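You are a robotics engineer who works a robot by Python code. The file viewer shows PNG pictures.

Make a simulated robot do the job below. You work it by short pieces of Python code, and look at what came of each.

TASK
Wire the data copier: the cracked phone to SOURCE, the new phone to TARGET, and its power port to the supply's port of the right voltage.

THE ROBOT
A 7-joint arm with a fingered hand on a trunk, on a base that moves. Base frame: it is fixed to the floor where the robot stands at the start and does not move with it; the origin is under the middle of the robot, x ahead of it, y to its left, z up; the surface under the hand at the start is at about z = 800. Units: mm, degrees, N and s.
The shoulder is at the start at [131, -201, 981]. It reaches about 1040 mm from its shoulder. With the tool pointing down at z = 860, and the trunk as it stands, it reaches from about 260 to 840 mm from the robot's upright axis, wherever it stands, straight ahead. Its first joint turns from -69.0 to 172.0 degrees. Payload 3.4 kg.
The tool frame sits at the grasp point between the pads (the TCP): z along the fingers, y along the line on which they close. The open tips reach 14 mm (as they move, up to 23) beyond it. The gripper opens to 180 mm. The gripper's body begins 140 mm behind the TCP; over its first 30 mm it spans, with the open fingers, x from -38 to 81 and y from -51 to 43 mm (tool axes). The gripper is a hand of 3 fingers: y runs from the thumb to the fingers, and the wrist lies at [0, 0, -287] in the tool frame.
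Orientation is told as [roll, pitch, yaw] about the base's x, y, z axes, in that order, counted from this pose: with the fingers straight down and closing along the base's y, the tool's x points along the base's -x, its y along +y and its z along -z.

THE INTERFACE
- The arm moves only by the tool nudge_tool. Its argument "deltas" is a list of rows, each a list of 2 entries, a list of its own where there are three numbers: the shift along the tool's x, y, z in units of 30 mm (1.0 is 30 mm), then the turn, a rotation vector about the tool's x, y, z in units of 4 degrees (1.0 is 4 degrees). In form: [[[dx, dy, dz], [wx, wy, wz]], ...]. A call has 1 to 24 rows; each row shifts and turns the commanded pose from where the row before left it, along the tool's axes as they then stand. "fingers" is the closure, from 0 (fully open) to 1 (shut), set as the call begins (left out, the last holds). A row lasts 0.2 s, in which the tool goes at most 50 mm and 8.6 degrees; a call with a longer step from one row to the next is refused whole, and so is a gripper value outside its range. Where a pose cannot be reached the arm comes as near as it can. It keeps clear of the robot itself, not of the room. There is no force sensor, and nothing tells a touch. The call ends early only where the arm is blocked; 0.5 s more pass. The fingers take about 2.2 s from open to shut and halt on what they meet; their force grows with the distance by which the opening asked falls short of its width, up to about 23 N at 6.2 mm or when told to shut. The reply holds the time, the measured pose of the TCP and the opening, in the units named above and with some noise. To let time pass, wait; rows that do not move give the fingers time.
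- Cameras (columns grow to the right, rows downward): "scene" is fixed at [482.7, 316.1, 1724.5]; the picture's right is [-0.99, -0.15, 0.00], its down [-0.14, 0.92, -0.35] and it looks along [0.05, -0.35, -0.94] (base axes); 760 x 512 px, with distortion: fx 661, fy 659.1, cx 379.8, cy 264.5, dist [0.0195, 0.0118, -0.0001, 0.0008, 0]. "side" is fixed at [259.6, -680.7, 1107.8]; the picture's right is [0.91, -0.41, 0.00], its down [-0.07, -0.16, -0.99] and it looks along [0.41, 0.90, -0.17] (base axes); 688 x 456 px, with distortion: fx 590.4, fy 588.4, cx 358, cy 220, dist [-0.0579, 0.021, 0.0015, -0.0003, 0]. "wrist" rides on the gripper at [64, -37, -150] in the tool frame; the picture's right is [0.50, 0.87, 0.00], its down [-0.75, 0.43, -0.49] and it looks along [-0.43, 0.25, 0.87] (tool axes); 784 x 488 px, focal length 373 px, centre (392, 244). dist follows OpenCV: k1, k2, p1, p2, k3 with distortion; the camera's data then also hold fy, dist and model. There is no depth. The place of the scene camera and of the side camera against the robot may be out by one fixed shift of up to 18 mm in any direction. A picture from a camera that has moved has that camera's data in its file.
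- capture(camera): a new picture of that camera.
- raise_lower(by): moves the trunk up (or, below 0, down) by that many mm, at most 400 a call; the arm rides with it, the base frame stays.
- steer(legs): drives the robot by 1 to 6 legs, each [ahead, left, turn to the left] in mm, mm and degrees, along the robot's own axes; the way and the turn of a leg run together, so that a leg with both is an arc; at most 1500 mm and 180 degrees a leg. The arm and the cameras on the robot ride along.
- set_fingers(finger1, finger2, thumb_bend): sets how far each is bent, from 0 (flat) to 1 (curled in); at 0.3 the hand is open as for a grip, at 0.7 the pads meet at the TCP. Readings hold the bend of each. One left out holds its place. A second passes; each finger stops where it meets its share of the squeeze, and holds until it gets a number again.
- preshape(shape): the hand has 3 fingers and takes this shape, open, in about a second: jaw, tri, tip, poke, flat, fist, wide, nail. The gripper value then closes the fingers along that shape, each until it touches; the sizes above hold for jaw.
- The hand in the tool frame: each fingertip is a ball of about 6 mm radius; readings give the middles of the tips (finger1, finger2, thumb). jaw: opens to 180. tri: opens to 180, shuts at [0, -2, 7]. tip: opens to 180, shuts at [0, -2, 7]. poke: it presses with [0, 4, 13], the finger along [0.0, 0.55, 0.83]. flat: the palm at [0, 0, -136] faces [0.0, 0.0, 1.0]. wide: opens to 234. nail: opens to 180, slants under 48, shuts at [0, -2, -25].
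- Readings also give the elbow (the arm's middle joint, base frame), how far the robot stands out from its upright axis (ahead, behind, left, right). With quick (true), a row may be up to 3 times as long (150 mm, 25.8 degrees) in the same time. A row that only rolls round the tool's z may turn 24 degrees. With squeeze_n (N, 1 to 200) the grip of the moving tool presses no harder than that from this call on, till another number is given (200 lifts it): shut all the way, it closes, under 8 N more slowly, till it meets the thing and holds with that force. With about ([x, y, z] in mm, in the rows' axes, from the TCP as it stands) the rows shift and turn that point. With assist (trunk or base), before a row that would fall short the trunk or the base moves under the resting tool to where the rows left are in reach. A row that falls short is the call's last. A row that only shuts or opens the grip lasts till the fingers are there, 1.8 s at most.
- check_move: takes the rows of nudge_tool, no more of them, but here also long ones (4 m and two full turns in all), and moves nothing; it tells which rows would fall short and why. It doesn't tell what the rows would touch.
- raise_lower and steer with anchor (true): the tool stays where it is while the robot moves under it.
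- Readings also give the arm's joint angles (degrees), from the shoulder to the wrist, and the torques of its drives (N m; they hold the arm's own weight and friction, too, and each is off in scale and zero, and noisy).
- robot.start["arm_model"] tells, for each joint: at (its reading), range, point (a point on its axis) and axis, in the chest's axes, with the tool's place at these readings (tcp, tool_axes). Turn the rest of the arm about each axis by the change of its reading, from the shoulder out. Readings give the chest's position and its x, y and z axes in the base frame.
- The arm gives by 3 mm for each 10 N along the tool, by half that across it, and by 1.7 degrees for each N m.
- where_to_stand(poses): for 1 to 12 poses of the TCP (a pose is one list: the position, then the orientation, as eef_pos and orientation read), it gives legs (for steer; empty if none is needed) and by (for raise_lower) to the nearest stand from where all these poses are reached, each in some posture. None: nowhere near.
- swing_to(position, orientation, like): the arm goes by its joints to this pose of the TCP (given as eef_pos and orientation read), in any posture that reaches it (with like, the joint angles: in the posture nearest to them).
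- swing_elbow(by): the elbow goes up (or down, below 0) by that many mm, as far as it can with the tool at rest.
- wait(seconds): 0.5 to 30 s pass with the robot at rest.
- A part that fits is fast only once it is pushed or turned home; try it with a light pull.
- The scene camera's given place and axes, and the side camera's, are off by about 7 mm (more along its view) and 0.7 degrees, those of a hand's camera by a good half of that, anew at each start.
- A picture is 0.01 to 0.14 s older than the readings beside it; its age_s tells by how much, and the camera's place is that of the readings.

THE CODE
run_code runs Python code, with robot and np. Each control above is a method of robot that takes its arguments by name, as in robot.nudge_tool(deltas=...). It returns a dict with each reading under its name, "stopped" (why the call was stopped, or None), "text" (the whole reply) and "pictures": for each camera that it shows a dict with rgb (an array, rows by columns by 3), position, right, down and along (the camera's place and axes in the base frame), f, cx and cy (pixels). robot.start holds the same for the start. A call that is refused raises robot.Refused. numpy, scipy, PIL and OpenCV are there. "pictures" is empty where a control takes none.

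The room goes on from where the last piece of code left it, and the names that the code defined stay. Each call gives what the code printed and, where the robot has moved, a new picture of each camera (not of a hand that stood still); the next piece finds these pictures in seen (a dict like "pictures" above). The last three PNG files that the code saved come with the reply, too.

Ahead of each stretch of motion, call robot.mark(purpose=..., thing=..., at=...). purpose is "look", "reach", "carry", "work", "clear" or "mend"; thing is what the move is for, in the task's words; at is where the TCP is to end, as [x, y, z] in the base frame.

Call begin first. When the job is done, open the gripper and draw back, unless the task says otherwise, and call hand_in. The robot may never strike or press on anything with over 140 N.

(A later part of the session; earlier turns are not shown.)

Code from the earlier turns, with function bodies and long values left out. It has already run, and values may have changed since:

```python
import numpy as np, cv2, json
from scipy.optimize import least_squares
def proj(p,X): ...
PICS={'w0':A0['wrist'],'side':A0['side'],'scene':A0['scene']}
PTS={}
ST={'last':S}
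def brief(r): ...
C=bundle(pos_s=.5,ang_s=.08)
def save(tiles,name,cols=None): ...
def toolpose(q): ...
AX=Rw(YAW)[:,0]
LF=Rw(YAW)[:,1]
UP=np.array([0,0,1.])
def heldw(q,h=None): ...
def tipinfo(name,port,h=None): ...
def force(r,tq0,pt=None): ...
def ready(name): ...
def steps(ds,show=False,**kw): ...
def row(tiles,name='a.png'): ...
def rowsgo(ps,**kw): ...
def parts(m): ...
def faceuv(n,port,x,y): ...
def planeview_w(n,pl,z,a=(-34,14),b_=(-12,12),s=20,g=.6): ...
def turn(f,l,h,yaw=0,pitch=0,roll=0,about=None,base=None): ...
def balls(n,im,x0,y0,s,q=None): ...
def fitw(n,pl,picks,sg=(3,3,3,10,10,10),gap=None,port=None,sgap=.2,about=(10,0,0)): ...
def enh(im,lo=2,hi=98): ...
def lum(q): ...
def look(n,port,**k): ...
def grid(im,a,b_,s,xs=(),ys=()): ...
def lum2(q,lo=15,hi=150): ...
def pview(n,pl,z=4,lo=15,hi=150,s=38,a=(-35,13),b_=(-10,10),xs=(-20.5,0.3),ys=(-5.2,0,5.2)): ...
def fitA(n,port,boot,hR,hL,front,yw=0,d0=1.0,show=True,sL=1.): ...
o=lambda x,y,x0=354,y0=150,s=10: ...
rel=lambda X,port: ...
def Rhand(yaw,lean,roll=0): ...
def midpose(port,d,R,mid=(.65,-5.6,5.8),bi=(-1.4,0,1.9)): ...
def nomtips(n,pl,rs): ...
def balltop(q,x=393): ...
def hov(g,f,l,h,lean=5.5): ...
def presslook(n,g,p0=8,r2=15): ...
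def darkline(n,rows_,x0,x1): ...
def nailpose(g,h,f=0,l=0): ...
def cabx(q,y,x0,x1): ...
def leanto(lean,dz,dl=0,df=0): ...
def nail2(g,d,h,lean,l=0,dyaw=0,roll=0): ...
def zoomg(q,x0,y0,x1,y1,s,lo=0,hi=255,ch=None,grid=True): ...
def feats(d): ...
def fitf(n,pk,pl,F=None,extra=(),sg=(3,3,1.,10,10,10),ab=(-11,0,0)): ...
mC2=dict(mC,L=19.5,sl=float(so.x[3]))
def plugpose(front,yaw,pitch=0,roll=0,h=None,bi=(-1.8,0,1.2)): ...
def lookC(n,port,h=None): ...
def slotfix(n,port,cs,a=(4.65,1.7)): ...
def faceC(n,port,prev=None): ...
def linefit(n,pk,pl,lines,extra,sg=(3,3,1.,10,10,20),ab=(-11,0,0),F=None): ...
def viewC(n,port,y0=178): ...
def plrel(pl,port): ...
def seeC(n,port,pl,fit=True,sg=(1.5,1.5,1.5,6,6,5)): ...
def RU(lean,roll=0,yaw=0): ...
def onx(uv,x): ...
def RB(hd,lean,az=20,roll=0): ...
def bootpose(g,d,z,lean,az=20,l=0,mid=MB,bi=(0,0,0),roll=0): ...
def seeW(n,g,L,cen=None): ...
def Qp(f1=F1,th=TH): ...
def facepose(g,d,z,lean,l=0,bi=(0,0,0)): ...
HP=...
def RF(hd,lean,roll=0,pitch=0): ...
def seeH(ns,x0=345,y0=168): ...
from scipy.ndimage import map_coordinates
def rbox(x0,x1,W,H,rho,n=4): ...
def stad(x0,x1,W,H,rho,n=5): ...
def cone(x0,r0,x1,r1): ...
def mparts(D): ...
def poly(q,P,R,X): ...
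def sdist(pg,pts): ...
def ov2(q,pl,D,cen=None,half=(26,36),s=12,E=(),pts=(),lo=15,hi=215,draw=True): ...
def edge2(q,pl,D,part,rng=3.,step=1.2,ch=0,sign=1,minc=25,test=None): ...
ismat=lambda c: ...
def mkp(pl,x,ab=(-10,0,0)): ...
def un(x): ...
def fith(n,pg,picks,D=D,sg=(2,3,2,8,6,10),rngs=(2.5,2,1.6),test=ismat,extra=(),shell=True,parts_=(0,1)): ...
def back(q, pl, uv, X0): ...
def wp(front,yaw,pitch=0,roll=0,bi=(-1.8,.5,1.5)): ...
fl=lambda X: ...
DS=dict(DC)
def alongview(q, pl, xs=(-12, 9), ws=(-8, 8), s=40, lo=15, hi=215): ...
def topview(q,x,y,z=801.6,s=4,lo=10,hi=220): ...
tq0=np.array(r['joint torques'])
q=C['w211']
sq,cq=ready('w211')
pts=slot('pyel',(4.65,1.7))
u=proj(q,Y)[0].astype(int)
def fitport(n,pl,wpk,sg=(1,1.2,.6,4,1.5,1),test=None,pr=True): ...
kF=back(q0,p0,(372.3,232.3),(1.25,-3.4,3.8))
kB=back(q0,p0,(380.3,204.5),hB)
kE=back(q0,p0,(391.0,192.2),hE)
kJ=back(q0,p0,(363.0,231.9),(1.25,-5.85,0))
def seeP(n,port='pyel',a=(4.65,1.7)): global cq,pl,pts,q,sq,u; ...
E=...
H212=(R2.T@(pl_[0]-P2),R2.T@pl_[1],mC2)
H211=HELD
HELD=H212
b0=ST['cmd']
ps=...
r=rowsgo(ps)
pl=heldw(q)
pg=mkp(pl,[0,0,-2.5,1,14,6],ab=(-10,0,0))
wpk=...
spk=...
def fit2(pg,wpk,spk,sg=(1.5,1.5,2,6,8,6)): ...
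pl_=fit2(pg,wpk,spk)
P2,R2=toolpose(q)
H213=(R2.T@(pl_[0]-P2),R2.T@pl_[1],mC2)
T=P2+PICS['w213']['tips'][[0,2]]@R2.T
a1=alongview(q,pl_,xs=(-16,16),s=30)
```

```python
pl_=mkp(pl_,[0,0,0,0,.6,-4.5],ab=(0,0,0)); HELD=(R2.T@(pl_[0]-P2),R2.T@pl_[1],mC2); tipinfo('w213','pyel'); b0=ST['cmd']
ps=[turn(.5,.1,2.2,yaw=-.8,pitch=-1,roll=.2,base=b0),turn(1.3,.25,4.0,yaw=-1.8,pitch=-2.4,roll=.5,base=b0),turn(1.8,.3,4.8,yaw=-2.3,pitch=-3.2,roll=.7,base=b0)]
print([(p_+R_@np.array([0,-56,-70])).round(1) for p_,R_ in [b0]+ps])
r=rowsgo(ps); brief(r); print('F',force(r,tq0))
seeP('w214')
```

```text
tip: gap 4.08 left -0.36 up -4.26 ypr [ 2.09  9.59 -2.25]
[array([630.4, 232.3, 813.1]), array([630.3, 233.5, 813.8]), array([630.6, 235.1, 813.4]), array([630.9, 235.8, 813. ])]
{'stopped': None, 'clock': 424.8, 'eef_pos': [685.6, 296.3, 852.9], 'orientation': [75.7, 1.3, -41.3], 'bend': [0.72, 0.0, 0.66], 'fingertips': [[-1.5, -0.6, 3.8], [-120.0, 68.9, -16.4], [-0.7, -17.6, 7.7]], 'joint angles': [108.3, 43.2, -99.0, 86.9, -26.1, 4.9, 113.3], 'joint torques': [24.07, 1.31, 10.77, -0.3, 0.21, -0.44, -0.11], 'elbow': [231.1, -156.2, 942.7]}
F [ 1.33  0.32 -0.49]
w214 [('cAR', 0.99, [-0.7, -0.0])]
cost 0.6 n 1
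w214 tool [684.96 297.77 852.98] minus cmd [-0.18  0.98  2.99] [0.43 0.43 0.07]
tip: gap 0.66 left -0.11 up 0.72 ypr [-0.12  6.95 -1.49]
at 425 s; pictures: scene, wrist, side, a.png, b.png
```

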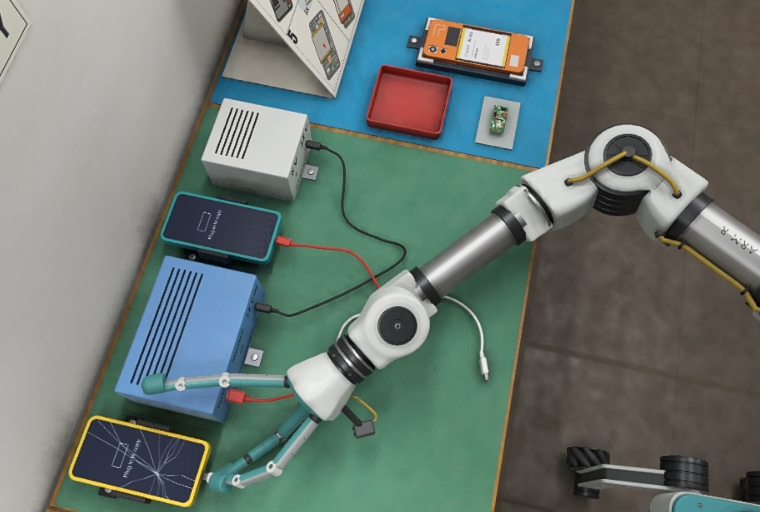

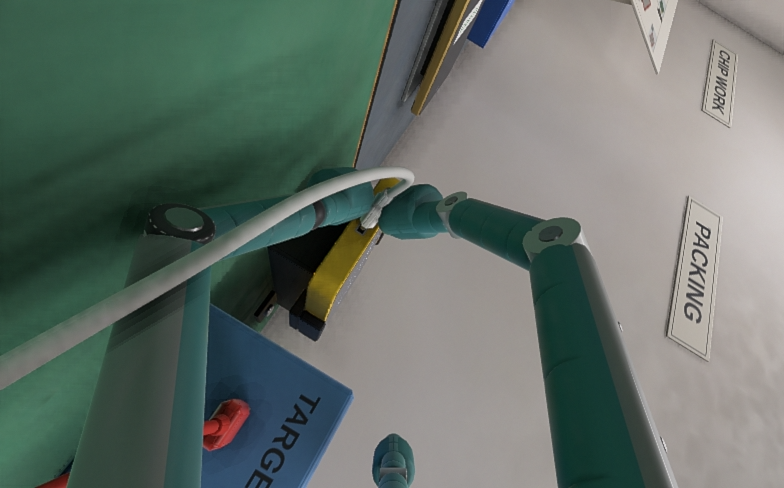

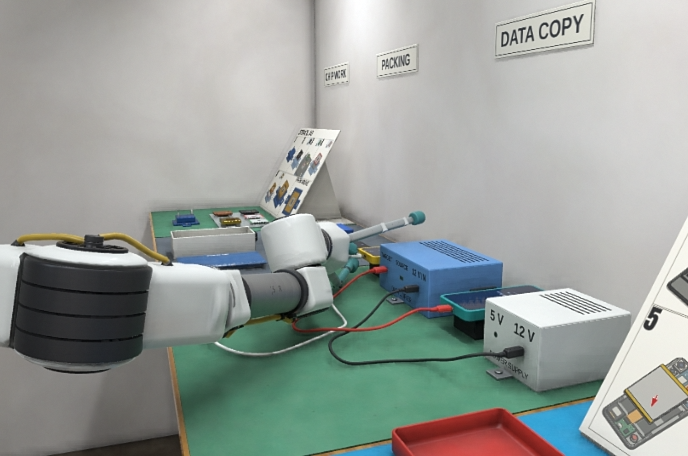

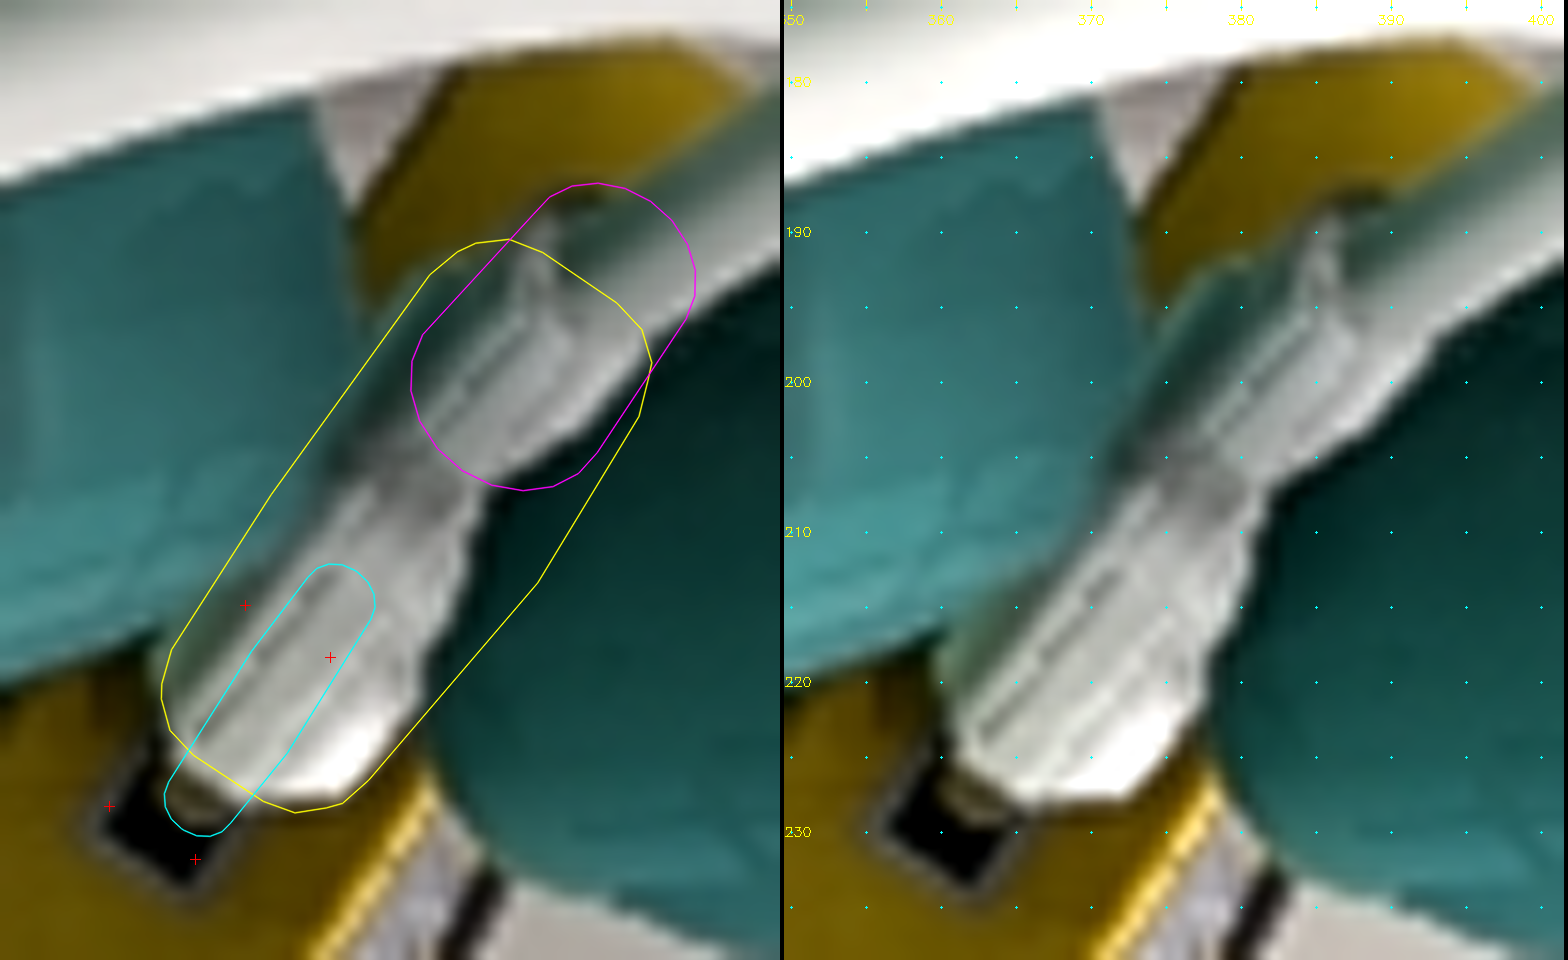

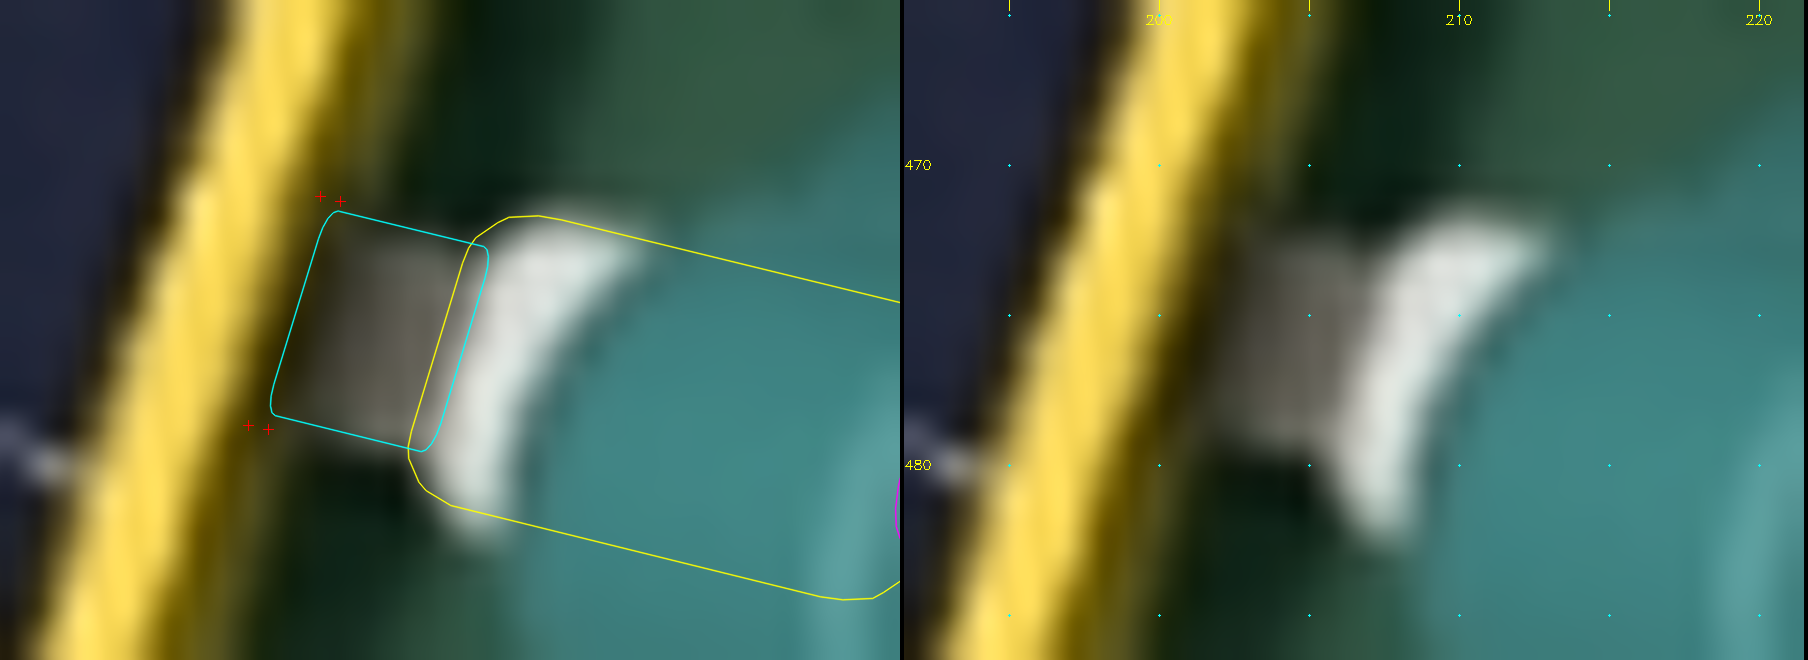

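```python
slotfix('w214','pyel',[(355.8,229.3),None,(361.7,233.8),None])
pl=heldw(q)
def prof(cq,port,fs,ls=np.arange(-9,9.01,.1),ch=0):
    I=cq['rgb'][...,ch].astype(float); out=[]
    for f,h in fs:
        uv=proj(cq,PTS[port]+AX*f+UP*h+ls[:,None]*LF); v=map_coordinates(I,[uv[:,1],uv[:,0]],order=3); g=np.gradient(v,.1)
        a=ls[np.argmax(g*(ls<0))]; b=ls[np.argmin(g*(ls>0))]; print('f',f,'edges %.2f %.2f centre %.2f width %.2f'%(a,b,(a+b)/2,b-a),'peak',v.max().round())
prof(cq,'pyel',[(-3,.5),(-4,.5),(-5,.6),(-6,.7),(-9.5,1.5),(-10.5,1.5),(-11.5,1.5)])
s3,c3=ready('w211'); prof(c3,'pyel',[(-17,10.2),(-18,10.2),(-19,10.2),(-20,10.2),(-24,10.2),(-25,10.2)])
wpk=[(kF,(371.9,227.7),.4),(kB,(378.0,205.8),.6),(kE,(387.0,195.8),.5),(kJ,(362.9,226.0),.4),((1.25,-3.4,-3.8),(359.4,218.6),.6),((7.3,-3.6,0),(362.3,227.9),.3)]
spk=[((5,-4.15,0),(204.9,472.5),.4),((5,4.15,0),(203.2,479.2),.4),((1.25,0,3.8),(206.7,477.0),.5),((-1,-5.9,1),(210.8,471.6),.5),((0,5.9,1),(207.6,482.7),.5)]
pl_=fit2(pl[:2],wpk,spk,sg=(1,1,.6,3,1.5,1.5))
P2,R2=toolpose(q); HELD=(R2.T@(pl_[0]-P2),R2.T@pl_[1],mC2); tipinfo('w214','pyel')
row([ov2(q,pl_,DS,cen=u+[0,0],half=(15,15),s=28,pts=pts,hi=150),ov2(cq,pl_,DS,cen=(206,477),half=(12,11),s=36,pts=pts,hi=200)])
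print('knuckle',(P2+R2@np.array([0,-56,-70])).round(1))
```

```text
slot px off [[-1.0, 1.0], [-0.8, 2.0]]
f -3 edges -3.70 4.50 centre 0.40 width 8.20 peak 86.0
f -4 edges -3.90 4.50 centre 0.30 width 8.40 peak 99.0
f -5 edges -4.00 4.50 centre 0.25 width 8.50 peak 111.0
f -6 edges -4.00 4.30 centre 0.15 width 8.30 peak 117.0
f -9.5 edges -5.70 6.40 centre 0.35 width 12.10 peak 224.0
f -10.5 edges -6.00 6.80 centre 0.40 width 12.80 peak 219.0
f -11.5 edges -5.90 6.90 centre 0.50 width 12.80 peak 210.0
f -17 edges -3.90 4.40 centre 0.25 width 8.30 peak 155.0
f -18 edges -4.10 4.40 centre 0.15 width 8.50 peak 164.0
f -19 edges -4.20 4.20 centre -0.00 width 8.40 peak 177.0
f -20 edges -4.30 4.20 centre -0.05 width 8.50 peak 181.0
f -24 edges -6.50 6.30 centre -0.10 width 12.80 peak 244.0
f -25 edges -6.60 6.30 centre -0.15 width 12.90 peak 237.0
y [-0.82 -0.5  -0.26  1.23 -0.36  1.23] sd [0.41 0.24 0.15 0.51 0.4  1.81] res [ 0.9 -1.  -0.6 -0.8  0.5  0.3 -0.3  1.9 -0.4  0.6 -0.1 -0.   1.7  0.8  1.   1.1 -0.7 -0.8 -1.2  1.3 -1.9 -1.7]
tip: gap 1.87 left 0.62 up 0.57 ypr [ 1.26  6.59 -0.24]
knuckle [630.1 237.8 815.9]
at 425 s; pictures: a.png
```

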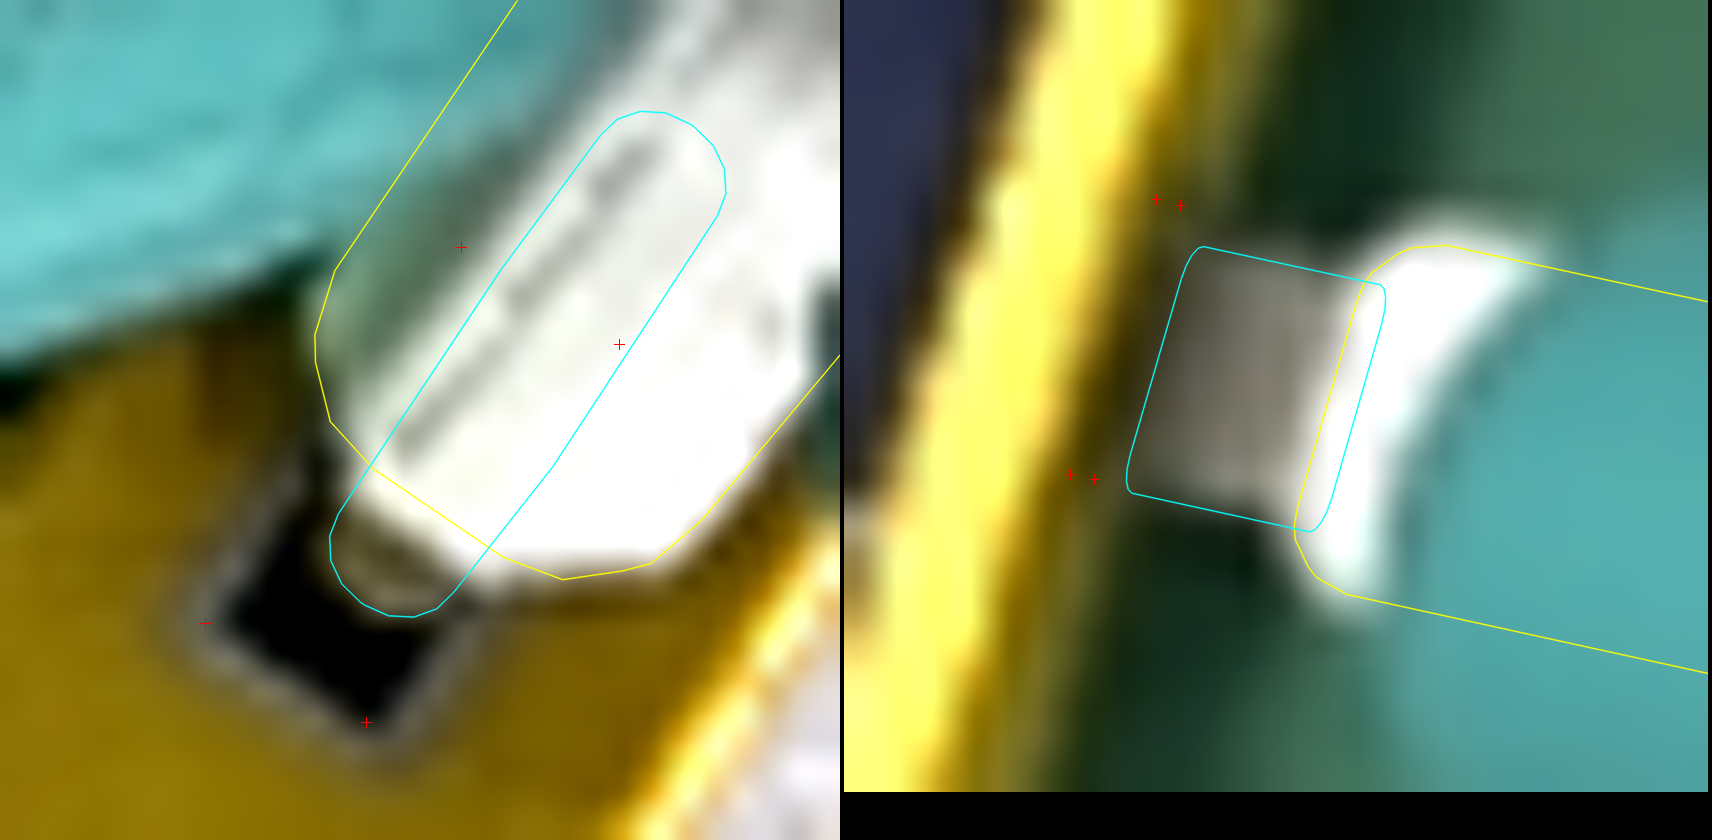

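```python
tq0=np.array(r['joint torques']); b0=ST['cmd']
ps=[turn(.6,-.3,-.4,yaw=-.4,pitch=-.8,base=b0),turn(1.6,-.3,-.45,yaw=-.6,pitch=-1.2,base=b0),turn(2.6,-.3,-.45,yaw=-.6,pitch=-1.2,base=b0),turn(3.6,-.3,-.5,yaw=-.6,pitch=-1.2,base=b0)]
robot.mark(purpose='work',thing='small plug of the white cable into the cracked phone',at=[float(x) for x in ps[-1][0]])
r=rowsgo(ps); brief(r); print('F',force(r,tq0))
seeP('w215')
```

```text
{'stopped': None, 'clock': 425.9, 'eef_pos': [688.4, 295.8, 851.7], 'orientation': [76.9, 0.1, -42.1], 'bend': [0.72, 0.0, 0.66], 'fingertips': [[-1.4, -1.0, 3.4], [-120.0, 68.9, -16.4], [-0.1, -16.2, 7.9]], 'joint angles': [106.6, 43.0, -97.4, 86.9, -26.9, 3.3, 111.9], 'joint torques': [23.82, 0.51, 10.96, -0.94, 0.23, -0.37, -0.1], 'elbow': [237.2, -153.3, 936.2]}
F [ 0.81  0.91 -0.4 ]
w215 [('cAR', 1.0, [-1.0, -0.4])]
cost 1.5 n 1
w215 tool [687.79 297.04 851.53] minus cmd [-0.65  0.49  2.54] [ 0.49 -0.03 -0.17]
tip: gap -1.80 left -1.08 up -0.20 ypr [ 0.42  4.93 -0.19]
at 426 s; pictures: scene, wrist, side, a.png, b.png
```

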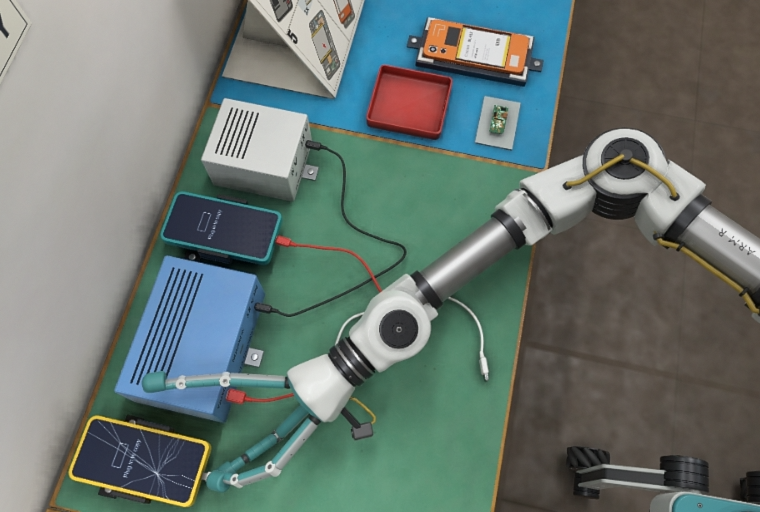

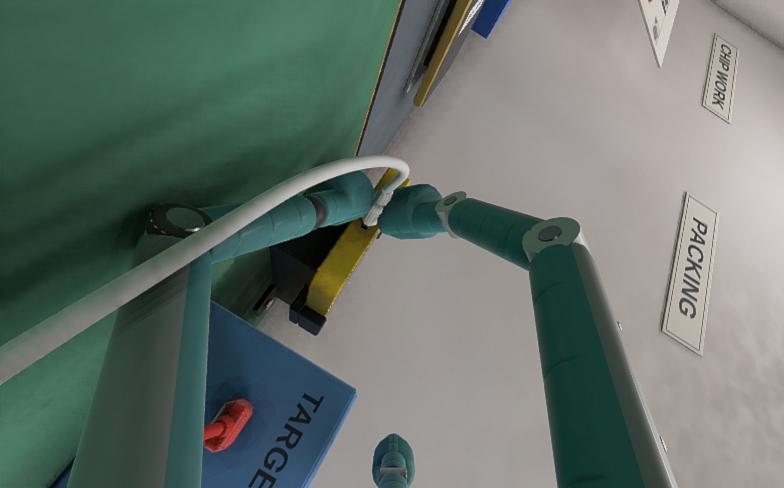

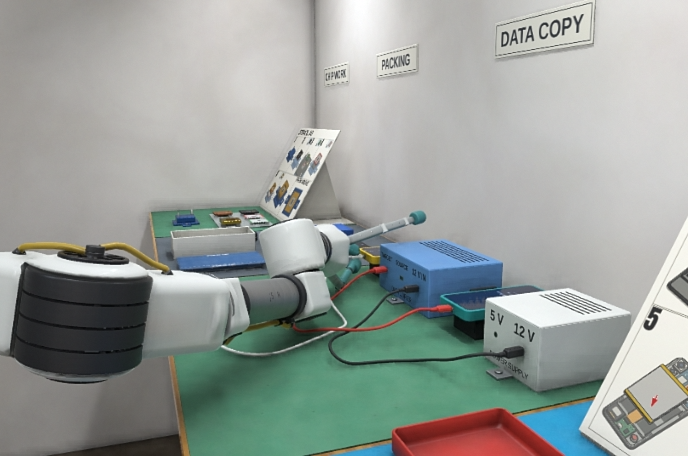

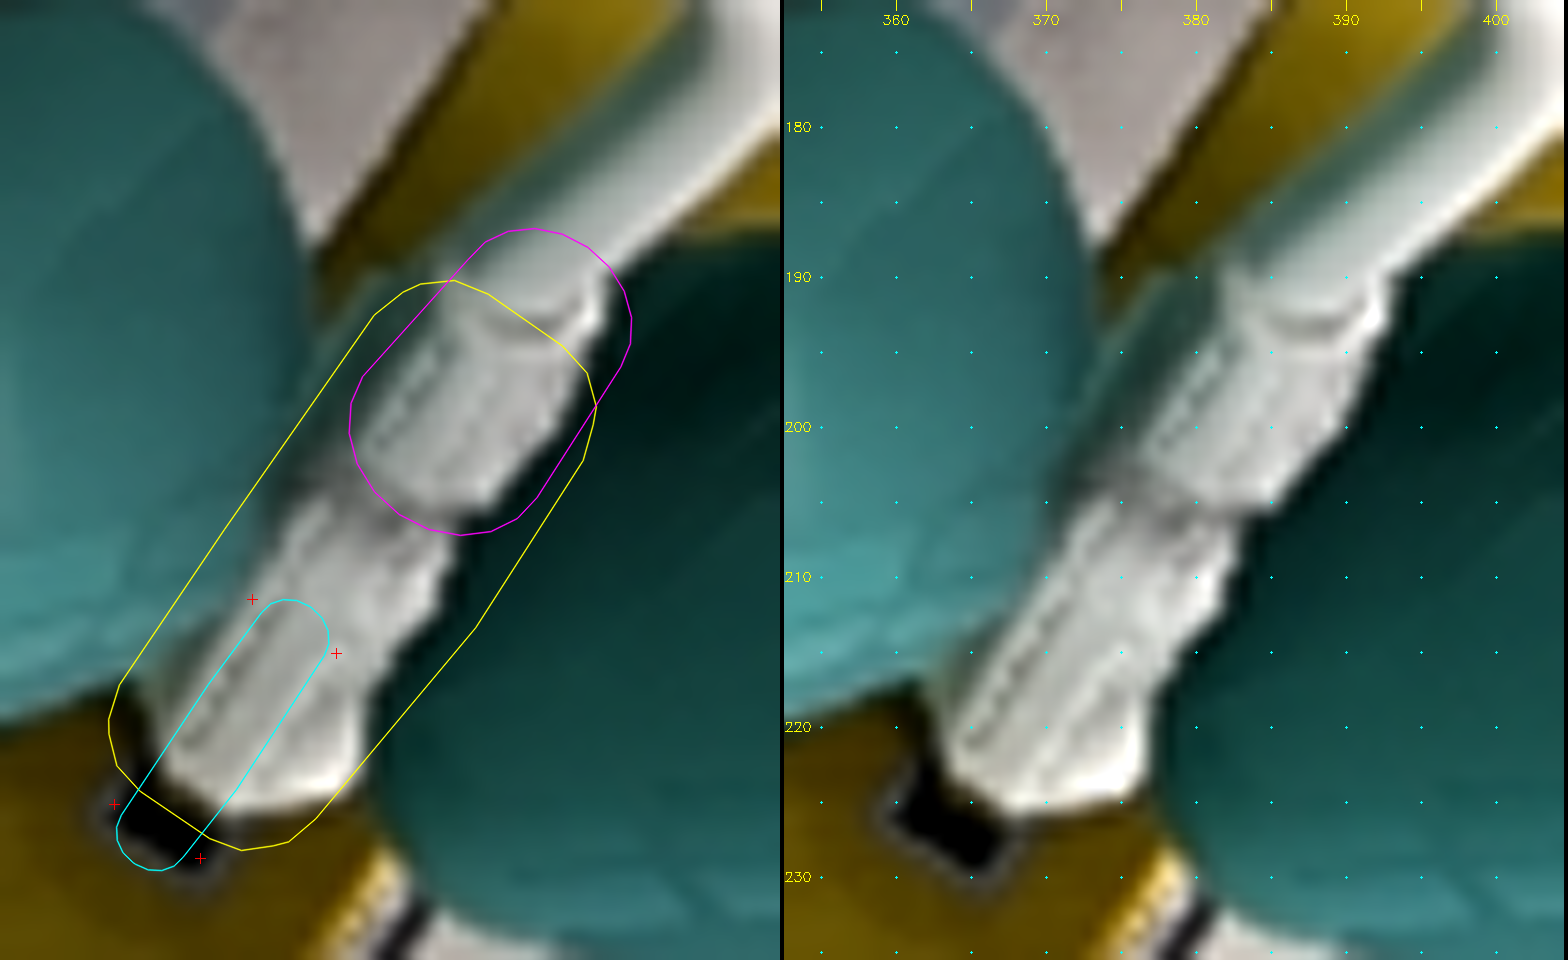

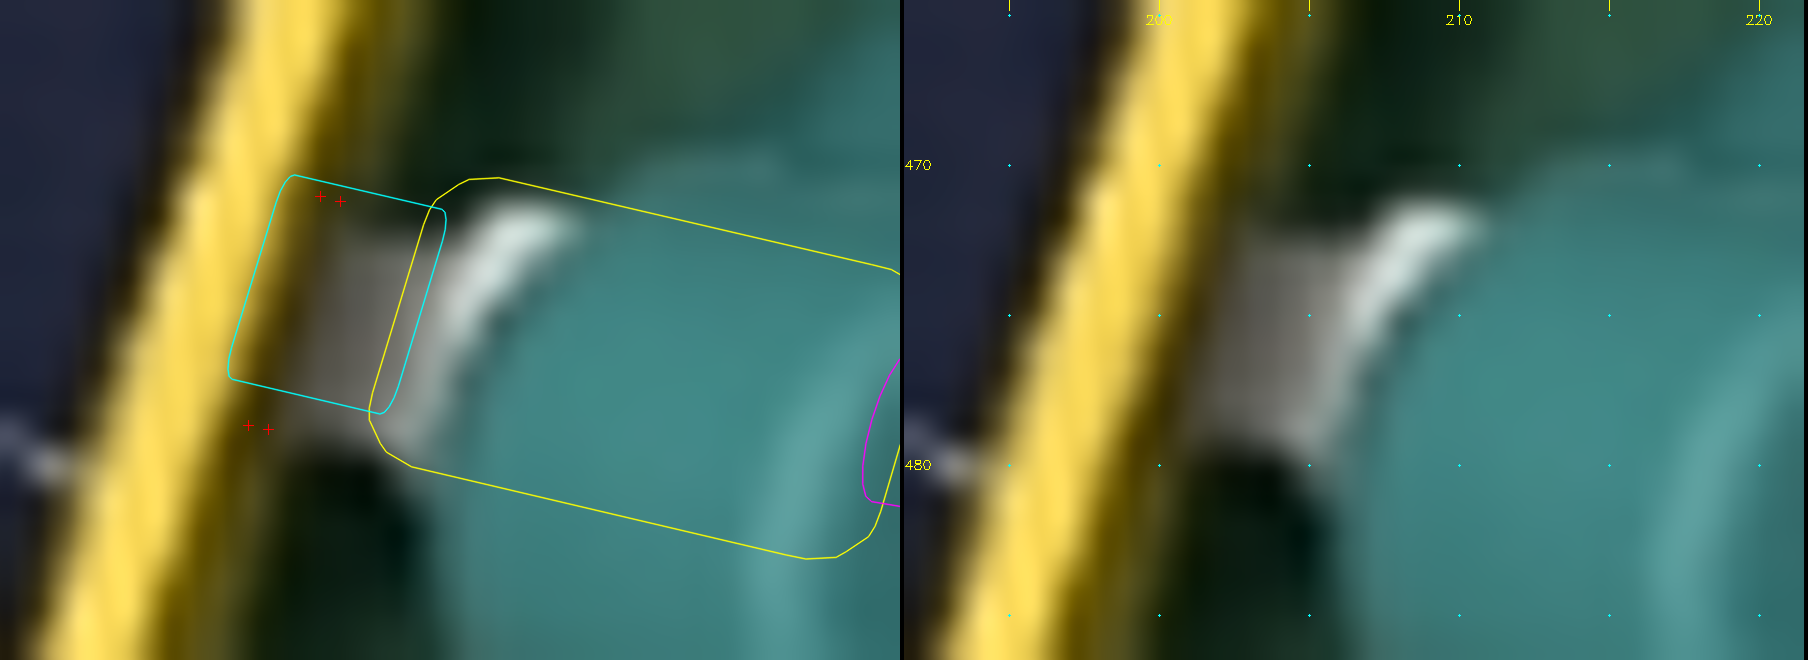

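```python
robot.mark(purpose='mend',thing='small plug of the white cable',at=[float(x) for x in ST['cmd'][0]-AX*4])
r=steps([(-2,0,0),(-4,0,0.3)]); print(r['eef_pos'],r['fingertips'])
r=robot.set_fingers(thumb_bend=0.678); ST['last']=r; print(r['fingertips'],r['bend'],r['text'][:300])
seeP('w216')
```

```text
[684.1, 296.8, 852.0] [[-1.4, -1.0, 3.4], [-120.0, 68.9, -16.4], [-0.1, -16.2, 7.9]]
[[3.4, 3.2, 4.6], [-120.0, 68.9, -16.4], [0.0, -11.1, 7.1]] [0.71, 0.0, 0.68] clock: 427.5
eef_pos: [684.2, 296.7, 852.4]
orientation: [76.9, 0.1, -42.1]
grip_width: 0.0
shape: fingers
bend: [0.71, 0.0, 0.68]
fingertips: [[3.4, 3.2, 4.6], [-120.0, 68.9, -16.4], [0.0, -11.1, 7.1]]
joint angles: [107.0, 43.5, -98.0, 88.0, -26.9, 2.6, 112.2]
joint torques: [23.83, 0.79, 10.59, -
w216 [('cAR', 0.98, [-1.1, -0.3])]
cost 1.7 n 1
w216 tool [683.64 297.61 851.85] minus cmd [-0.81  0.82  2.56] [ 0.46 -0.02 -0.15]
tip: gap 2.39 left -0.75 up 0.12 ypr [ 0.44  4.95 -0.22]
at 428 s; pictures: scene, wrist, side, a.png, b.png
```

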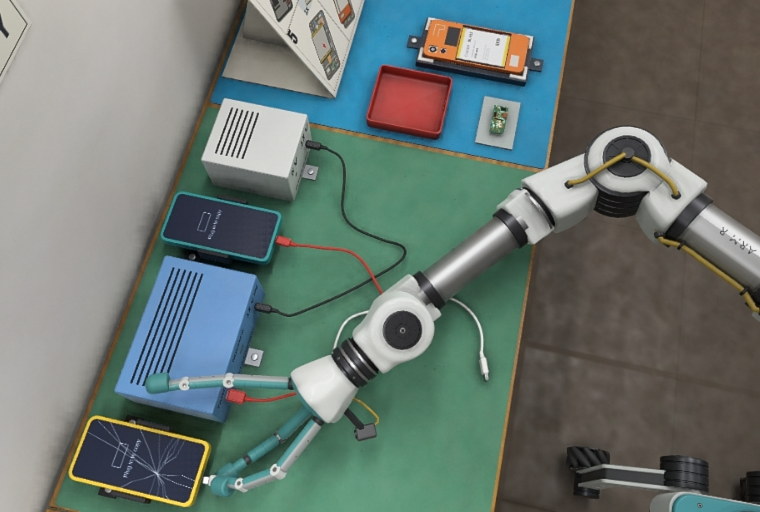

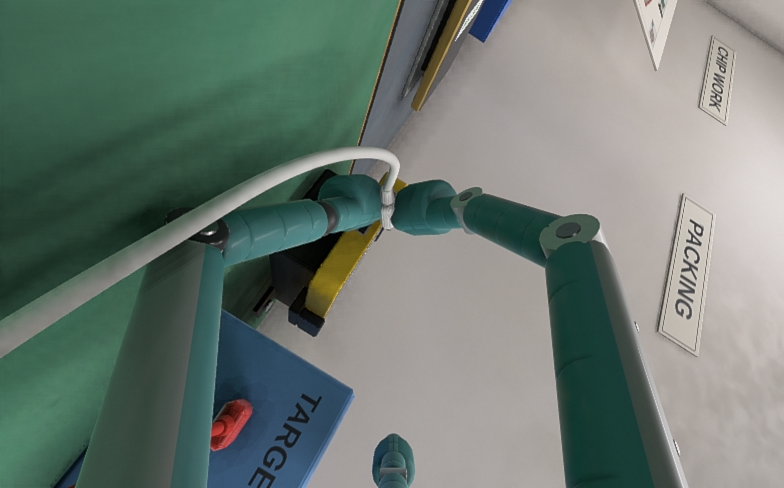

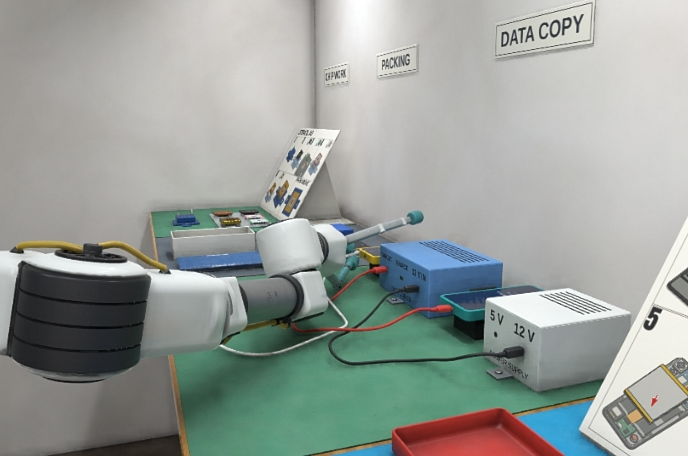

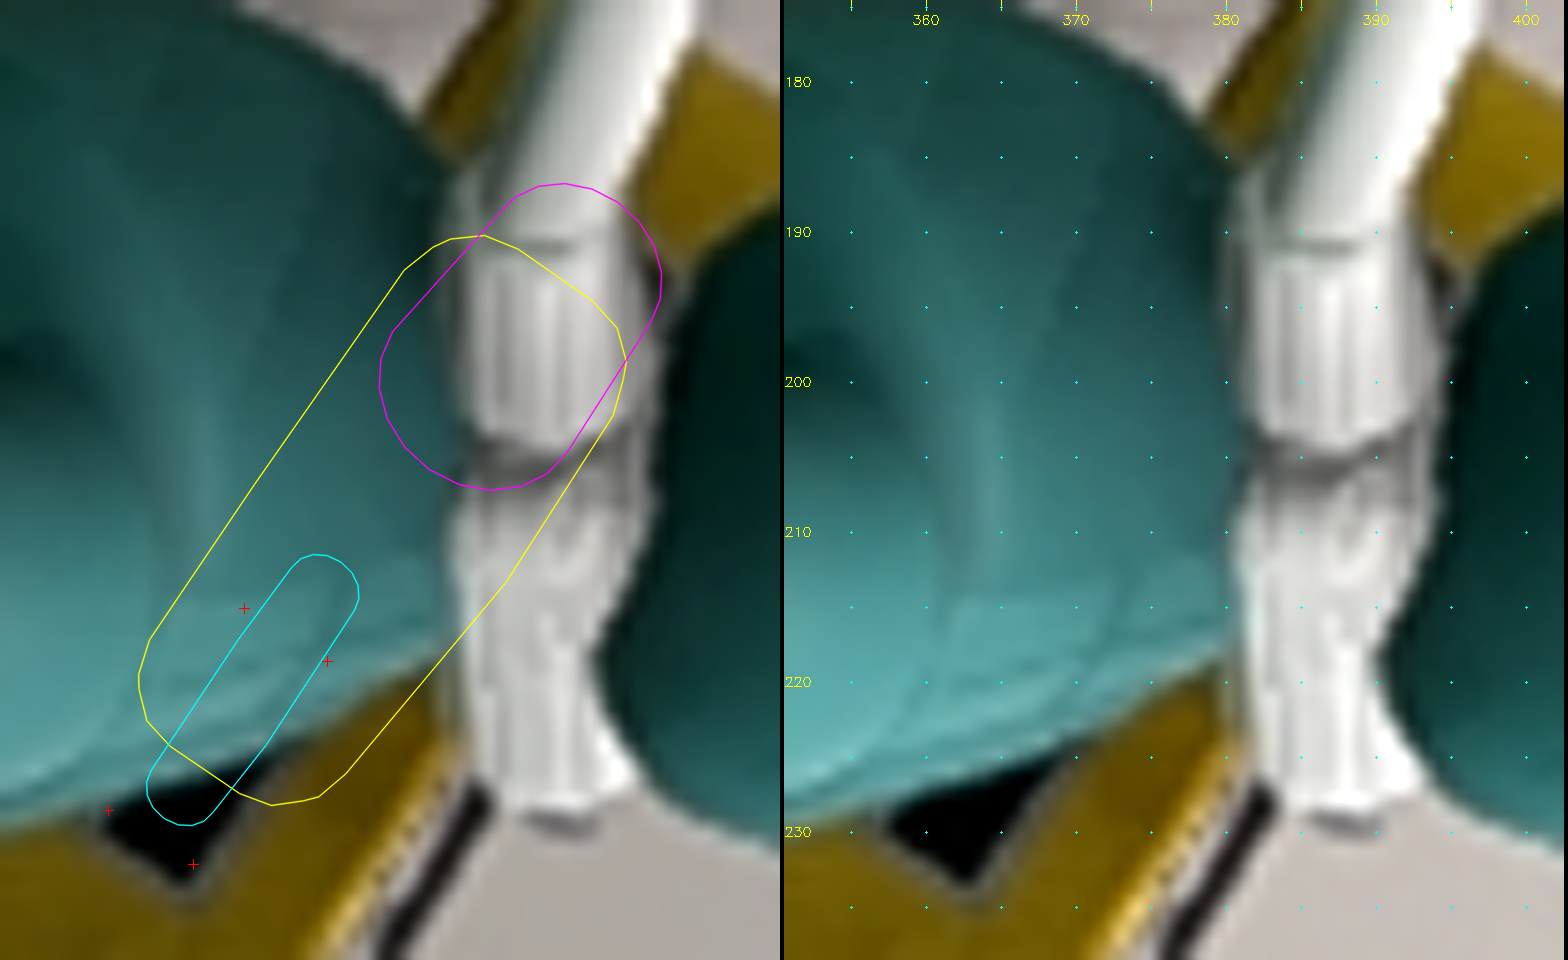

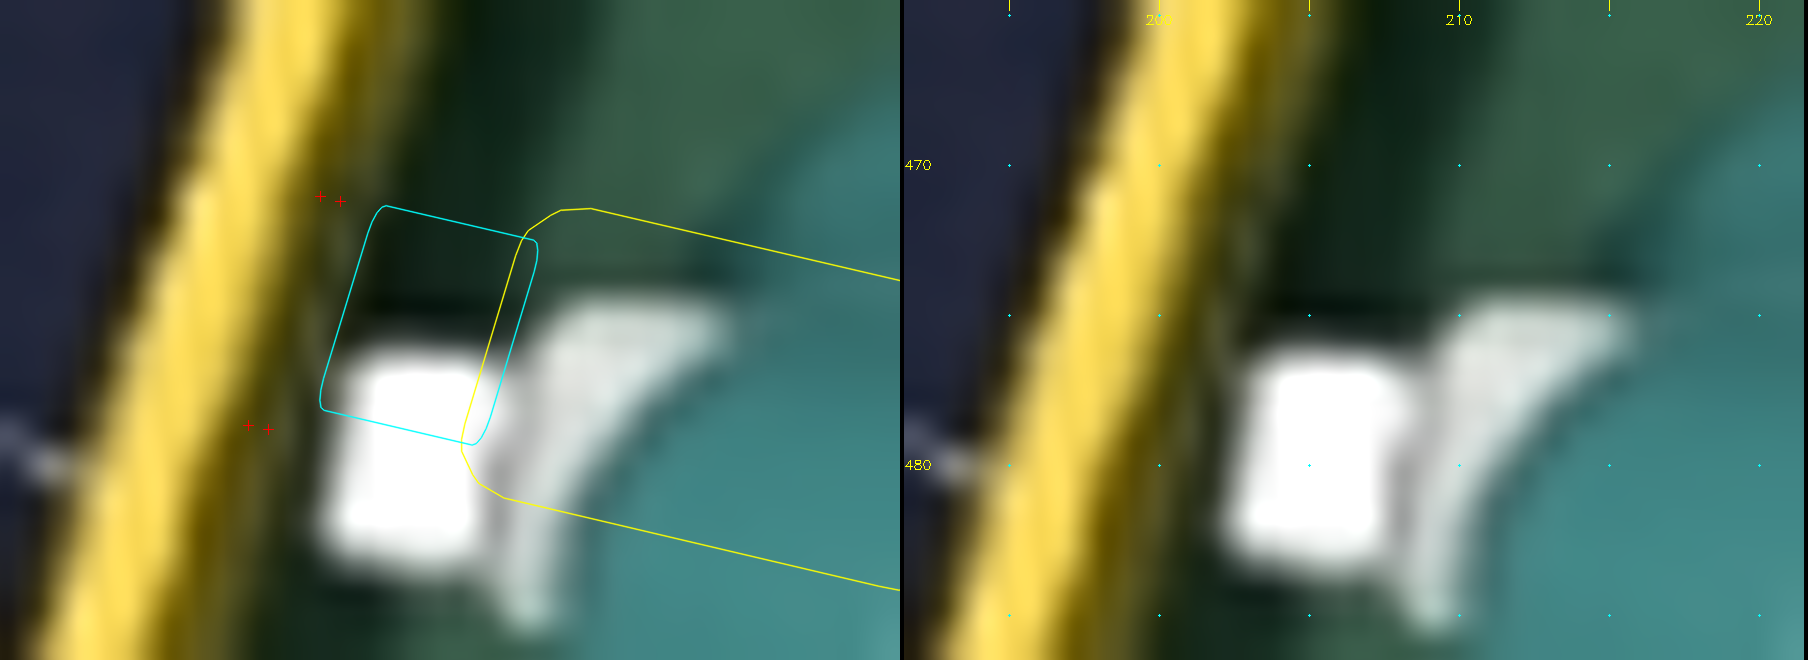

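```python
slotfix('w216','pyel',[(357.1,229.5),None,(362.9,233.8),None])
pl=heldw(q)
pg=mkp(pl,[-1.5,1.5,5,5,-22,-10],ab=(-10,0,0))
wpk=[(kF,(392.9,227.0),.7),(kB,(385.6,204.9),.6),(kE,(385.5,191.2),.6),(kJ,(386.0,228.7),.5),((1.25,-3.4,-3.8),(379.3,223.0),.7),((7.3,-3.6,0),(387.6,228.4),.4)]
spk=[((7.8,-4.15,0),(203.0,476.0),.5),((7.8,4.15,0),(201.7,482.9),.5),((1.25,0,3.8),(208.4,480.3),.7),((-1,-5.9,1),(211.5,474.4),.5),((0,5.9,1),(209.2,485.6),.5)]
pl_=fit2(pg,wpk,spk,sg=(2,2,3,8,10,6))
P2,R2=toolpose(q); H216=(R2.T@(pl_[0]-P2),R2.T@pl_[1],mC2); tipinfo('w216','pyel',H216)
T=P2+PICS['w216']['tips'][[0,2]]@R2.T; print('tips in plug',((T-pl_[0])@pl_[1]).round(1).tolist())
KN=np.array([0,-52.3,-69.])
for h_ in (H216,): print('a',h_[1][:,0].round(3),'n',h_[1][:,2].round(3),'front',h_[0].round(1),'knuckle in plug',((KN-h_[0])@h_[1]).round(1))
row([ov2(q,pl_,DS,cen=u+[16,-16],half=(26,32),s=14,pts=pts),ov2(cq,pl_,DS,cen=(210,478),half=(14,11),s=30,pts=pts,hi=255)])
a1=alongview(q,pl_,xs=(-16,16),s=40,hi=230); row([a1[0]],'b.png')
print('knuckle',(P2+R2@KN).round(1))
```

```text
slot px off [[-0.7, 0.9], [-0.5, 1.7]]
y [-1.51  1.03 -0.28  3.18  2.78 -2.9 ] sd [0.42 0.26 0.29 1.43 0.74 4.14] res [ 2.5 -1.2 -2.5 -1.5  0.7  1.2 -1.7  0.3  0.6 -0.5 -0.1  3.9  1.2  0.3  1.5  0.4 -0.   0.6 -0.8  2.1 -1.1 -0.7]
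tip: gap 6.48 left 4.75 up 10.69 ypr [  8.6  -14.33 -12.91]
tips in plug [[-10.6, -1.7, 7.1], [-12.5, -1.4, -7.7]]
a [-0.66  0.4   0.64] n [ 0.33  0.91 -0.24] front [-4.8  0.9 14.2] knuckle in plug [-77.6 -55.  -27.1]
view angle about axis 21.4 off axis 25.5
knuckle [630.3 239.6 816.6]
at 428 s; pictures: a.png, b.png
```

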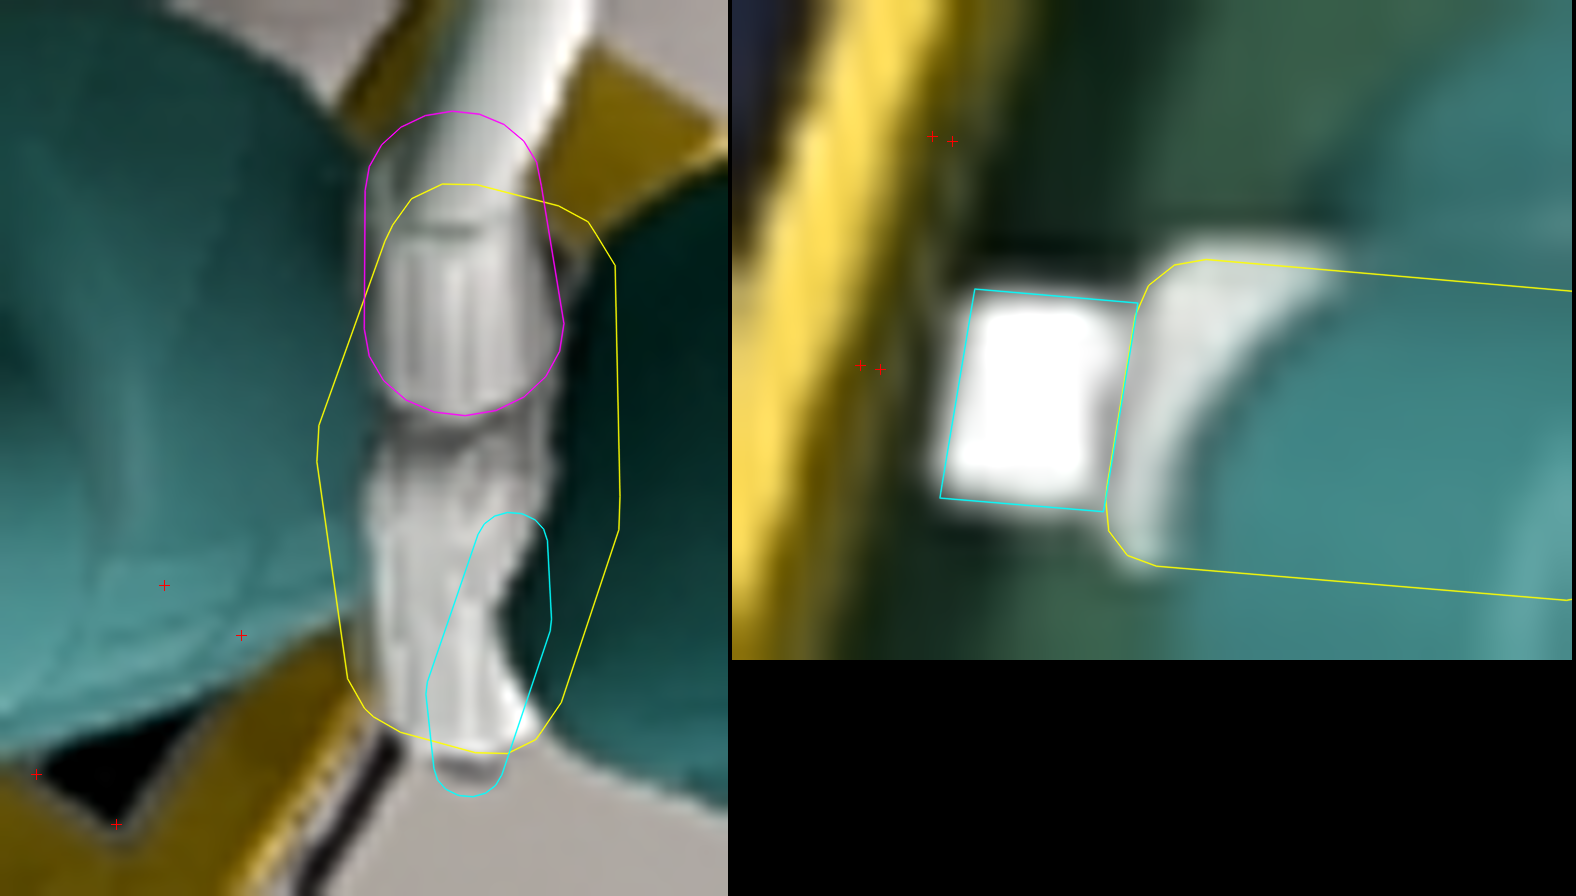

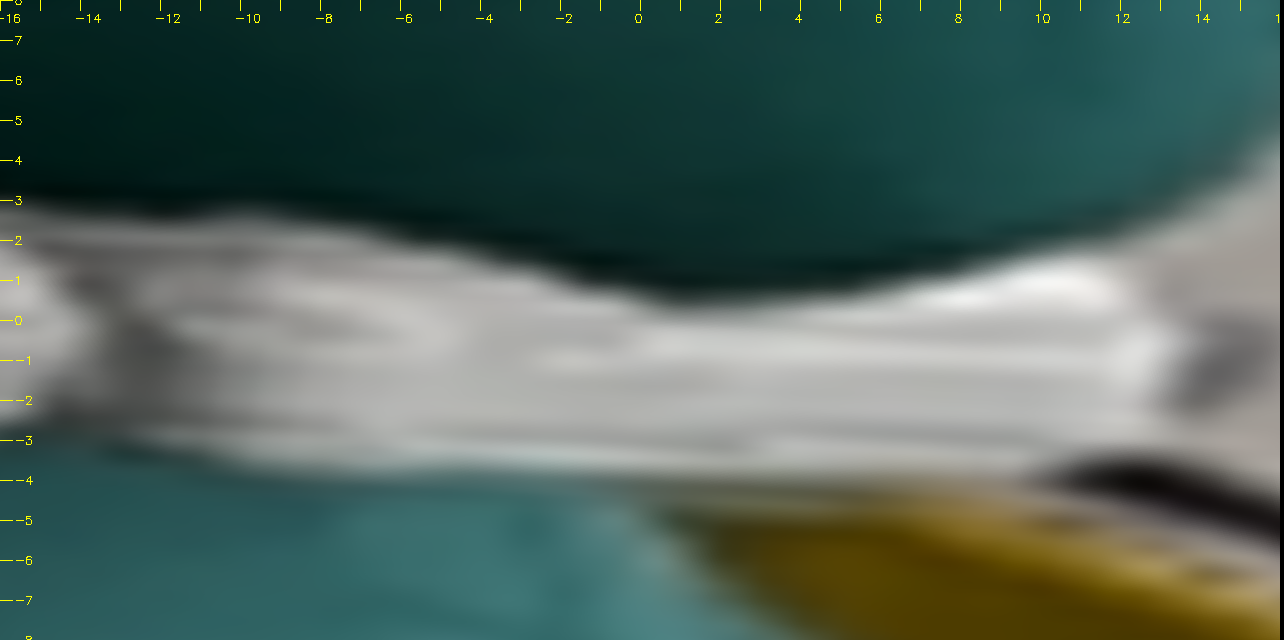

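```python
r=robot.set_fingers(finger1=0.725); ST['last']=r; print(r['fingertips'],r['bend'])
t=np.array(r['fingertips'])
if t[0,0]>0.8:
    r=robot.set_fingers(thumb_bend=0.671); ST['last']=r; print(r['fingertips'],r['bend'])
seeP('w217')
```

```text
[[8.2, 2.9, 7.1], [-120.0, 68.9, -16.4], [-0.4, -11.2, 5.3]] [0.69, 0.0, 0.66]
[[-0.9, 0.7, 4.5], [-120.0, 68.9, -16.4], [0.2, -13.4, 7.4]] [0.72, 0.0, 0.68]
w217 [('cAR', 0.98, [-1.1, -0.3])]
cost 1.7 n 1
w217 tool [683.64 297.6  851.81] minus cmd [-0.81  0.82  2.52] [ 0.46 -0.02 -0.15]
tip: gap 2.39 left -0.76 up 0.08 ypr [ 0.43  4.95 -0.22]
at 430 s; pictures: scene, wrist, side, a.png, b.png
```

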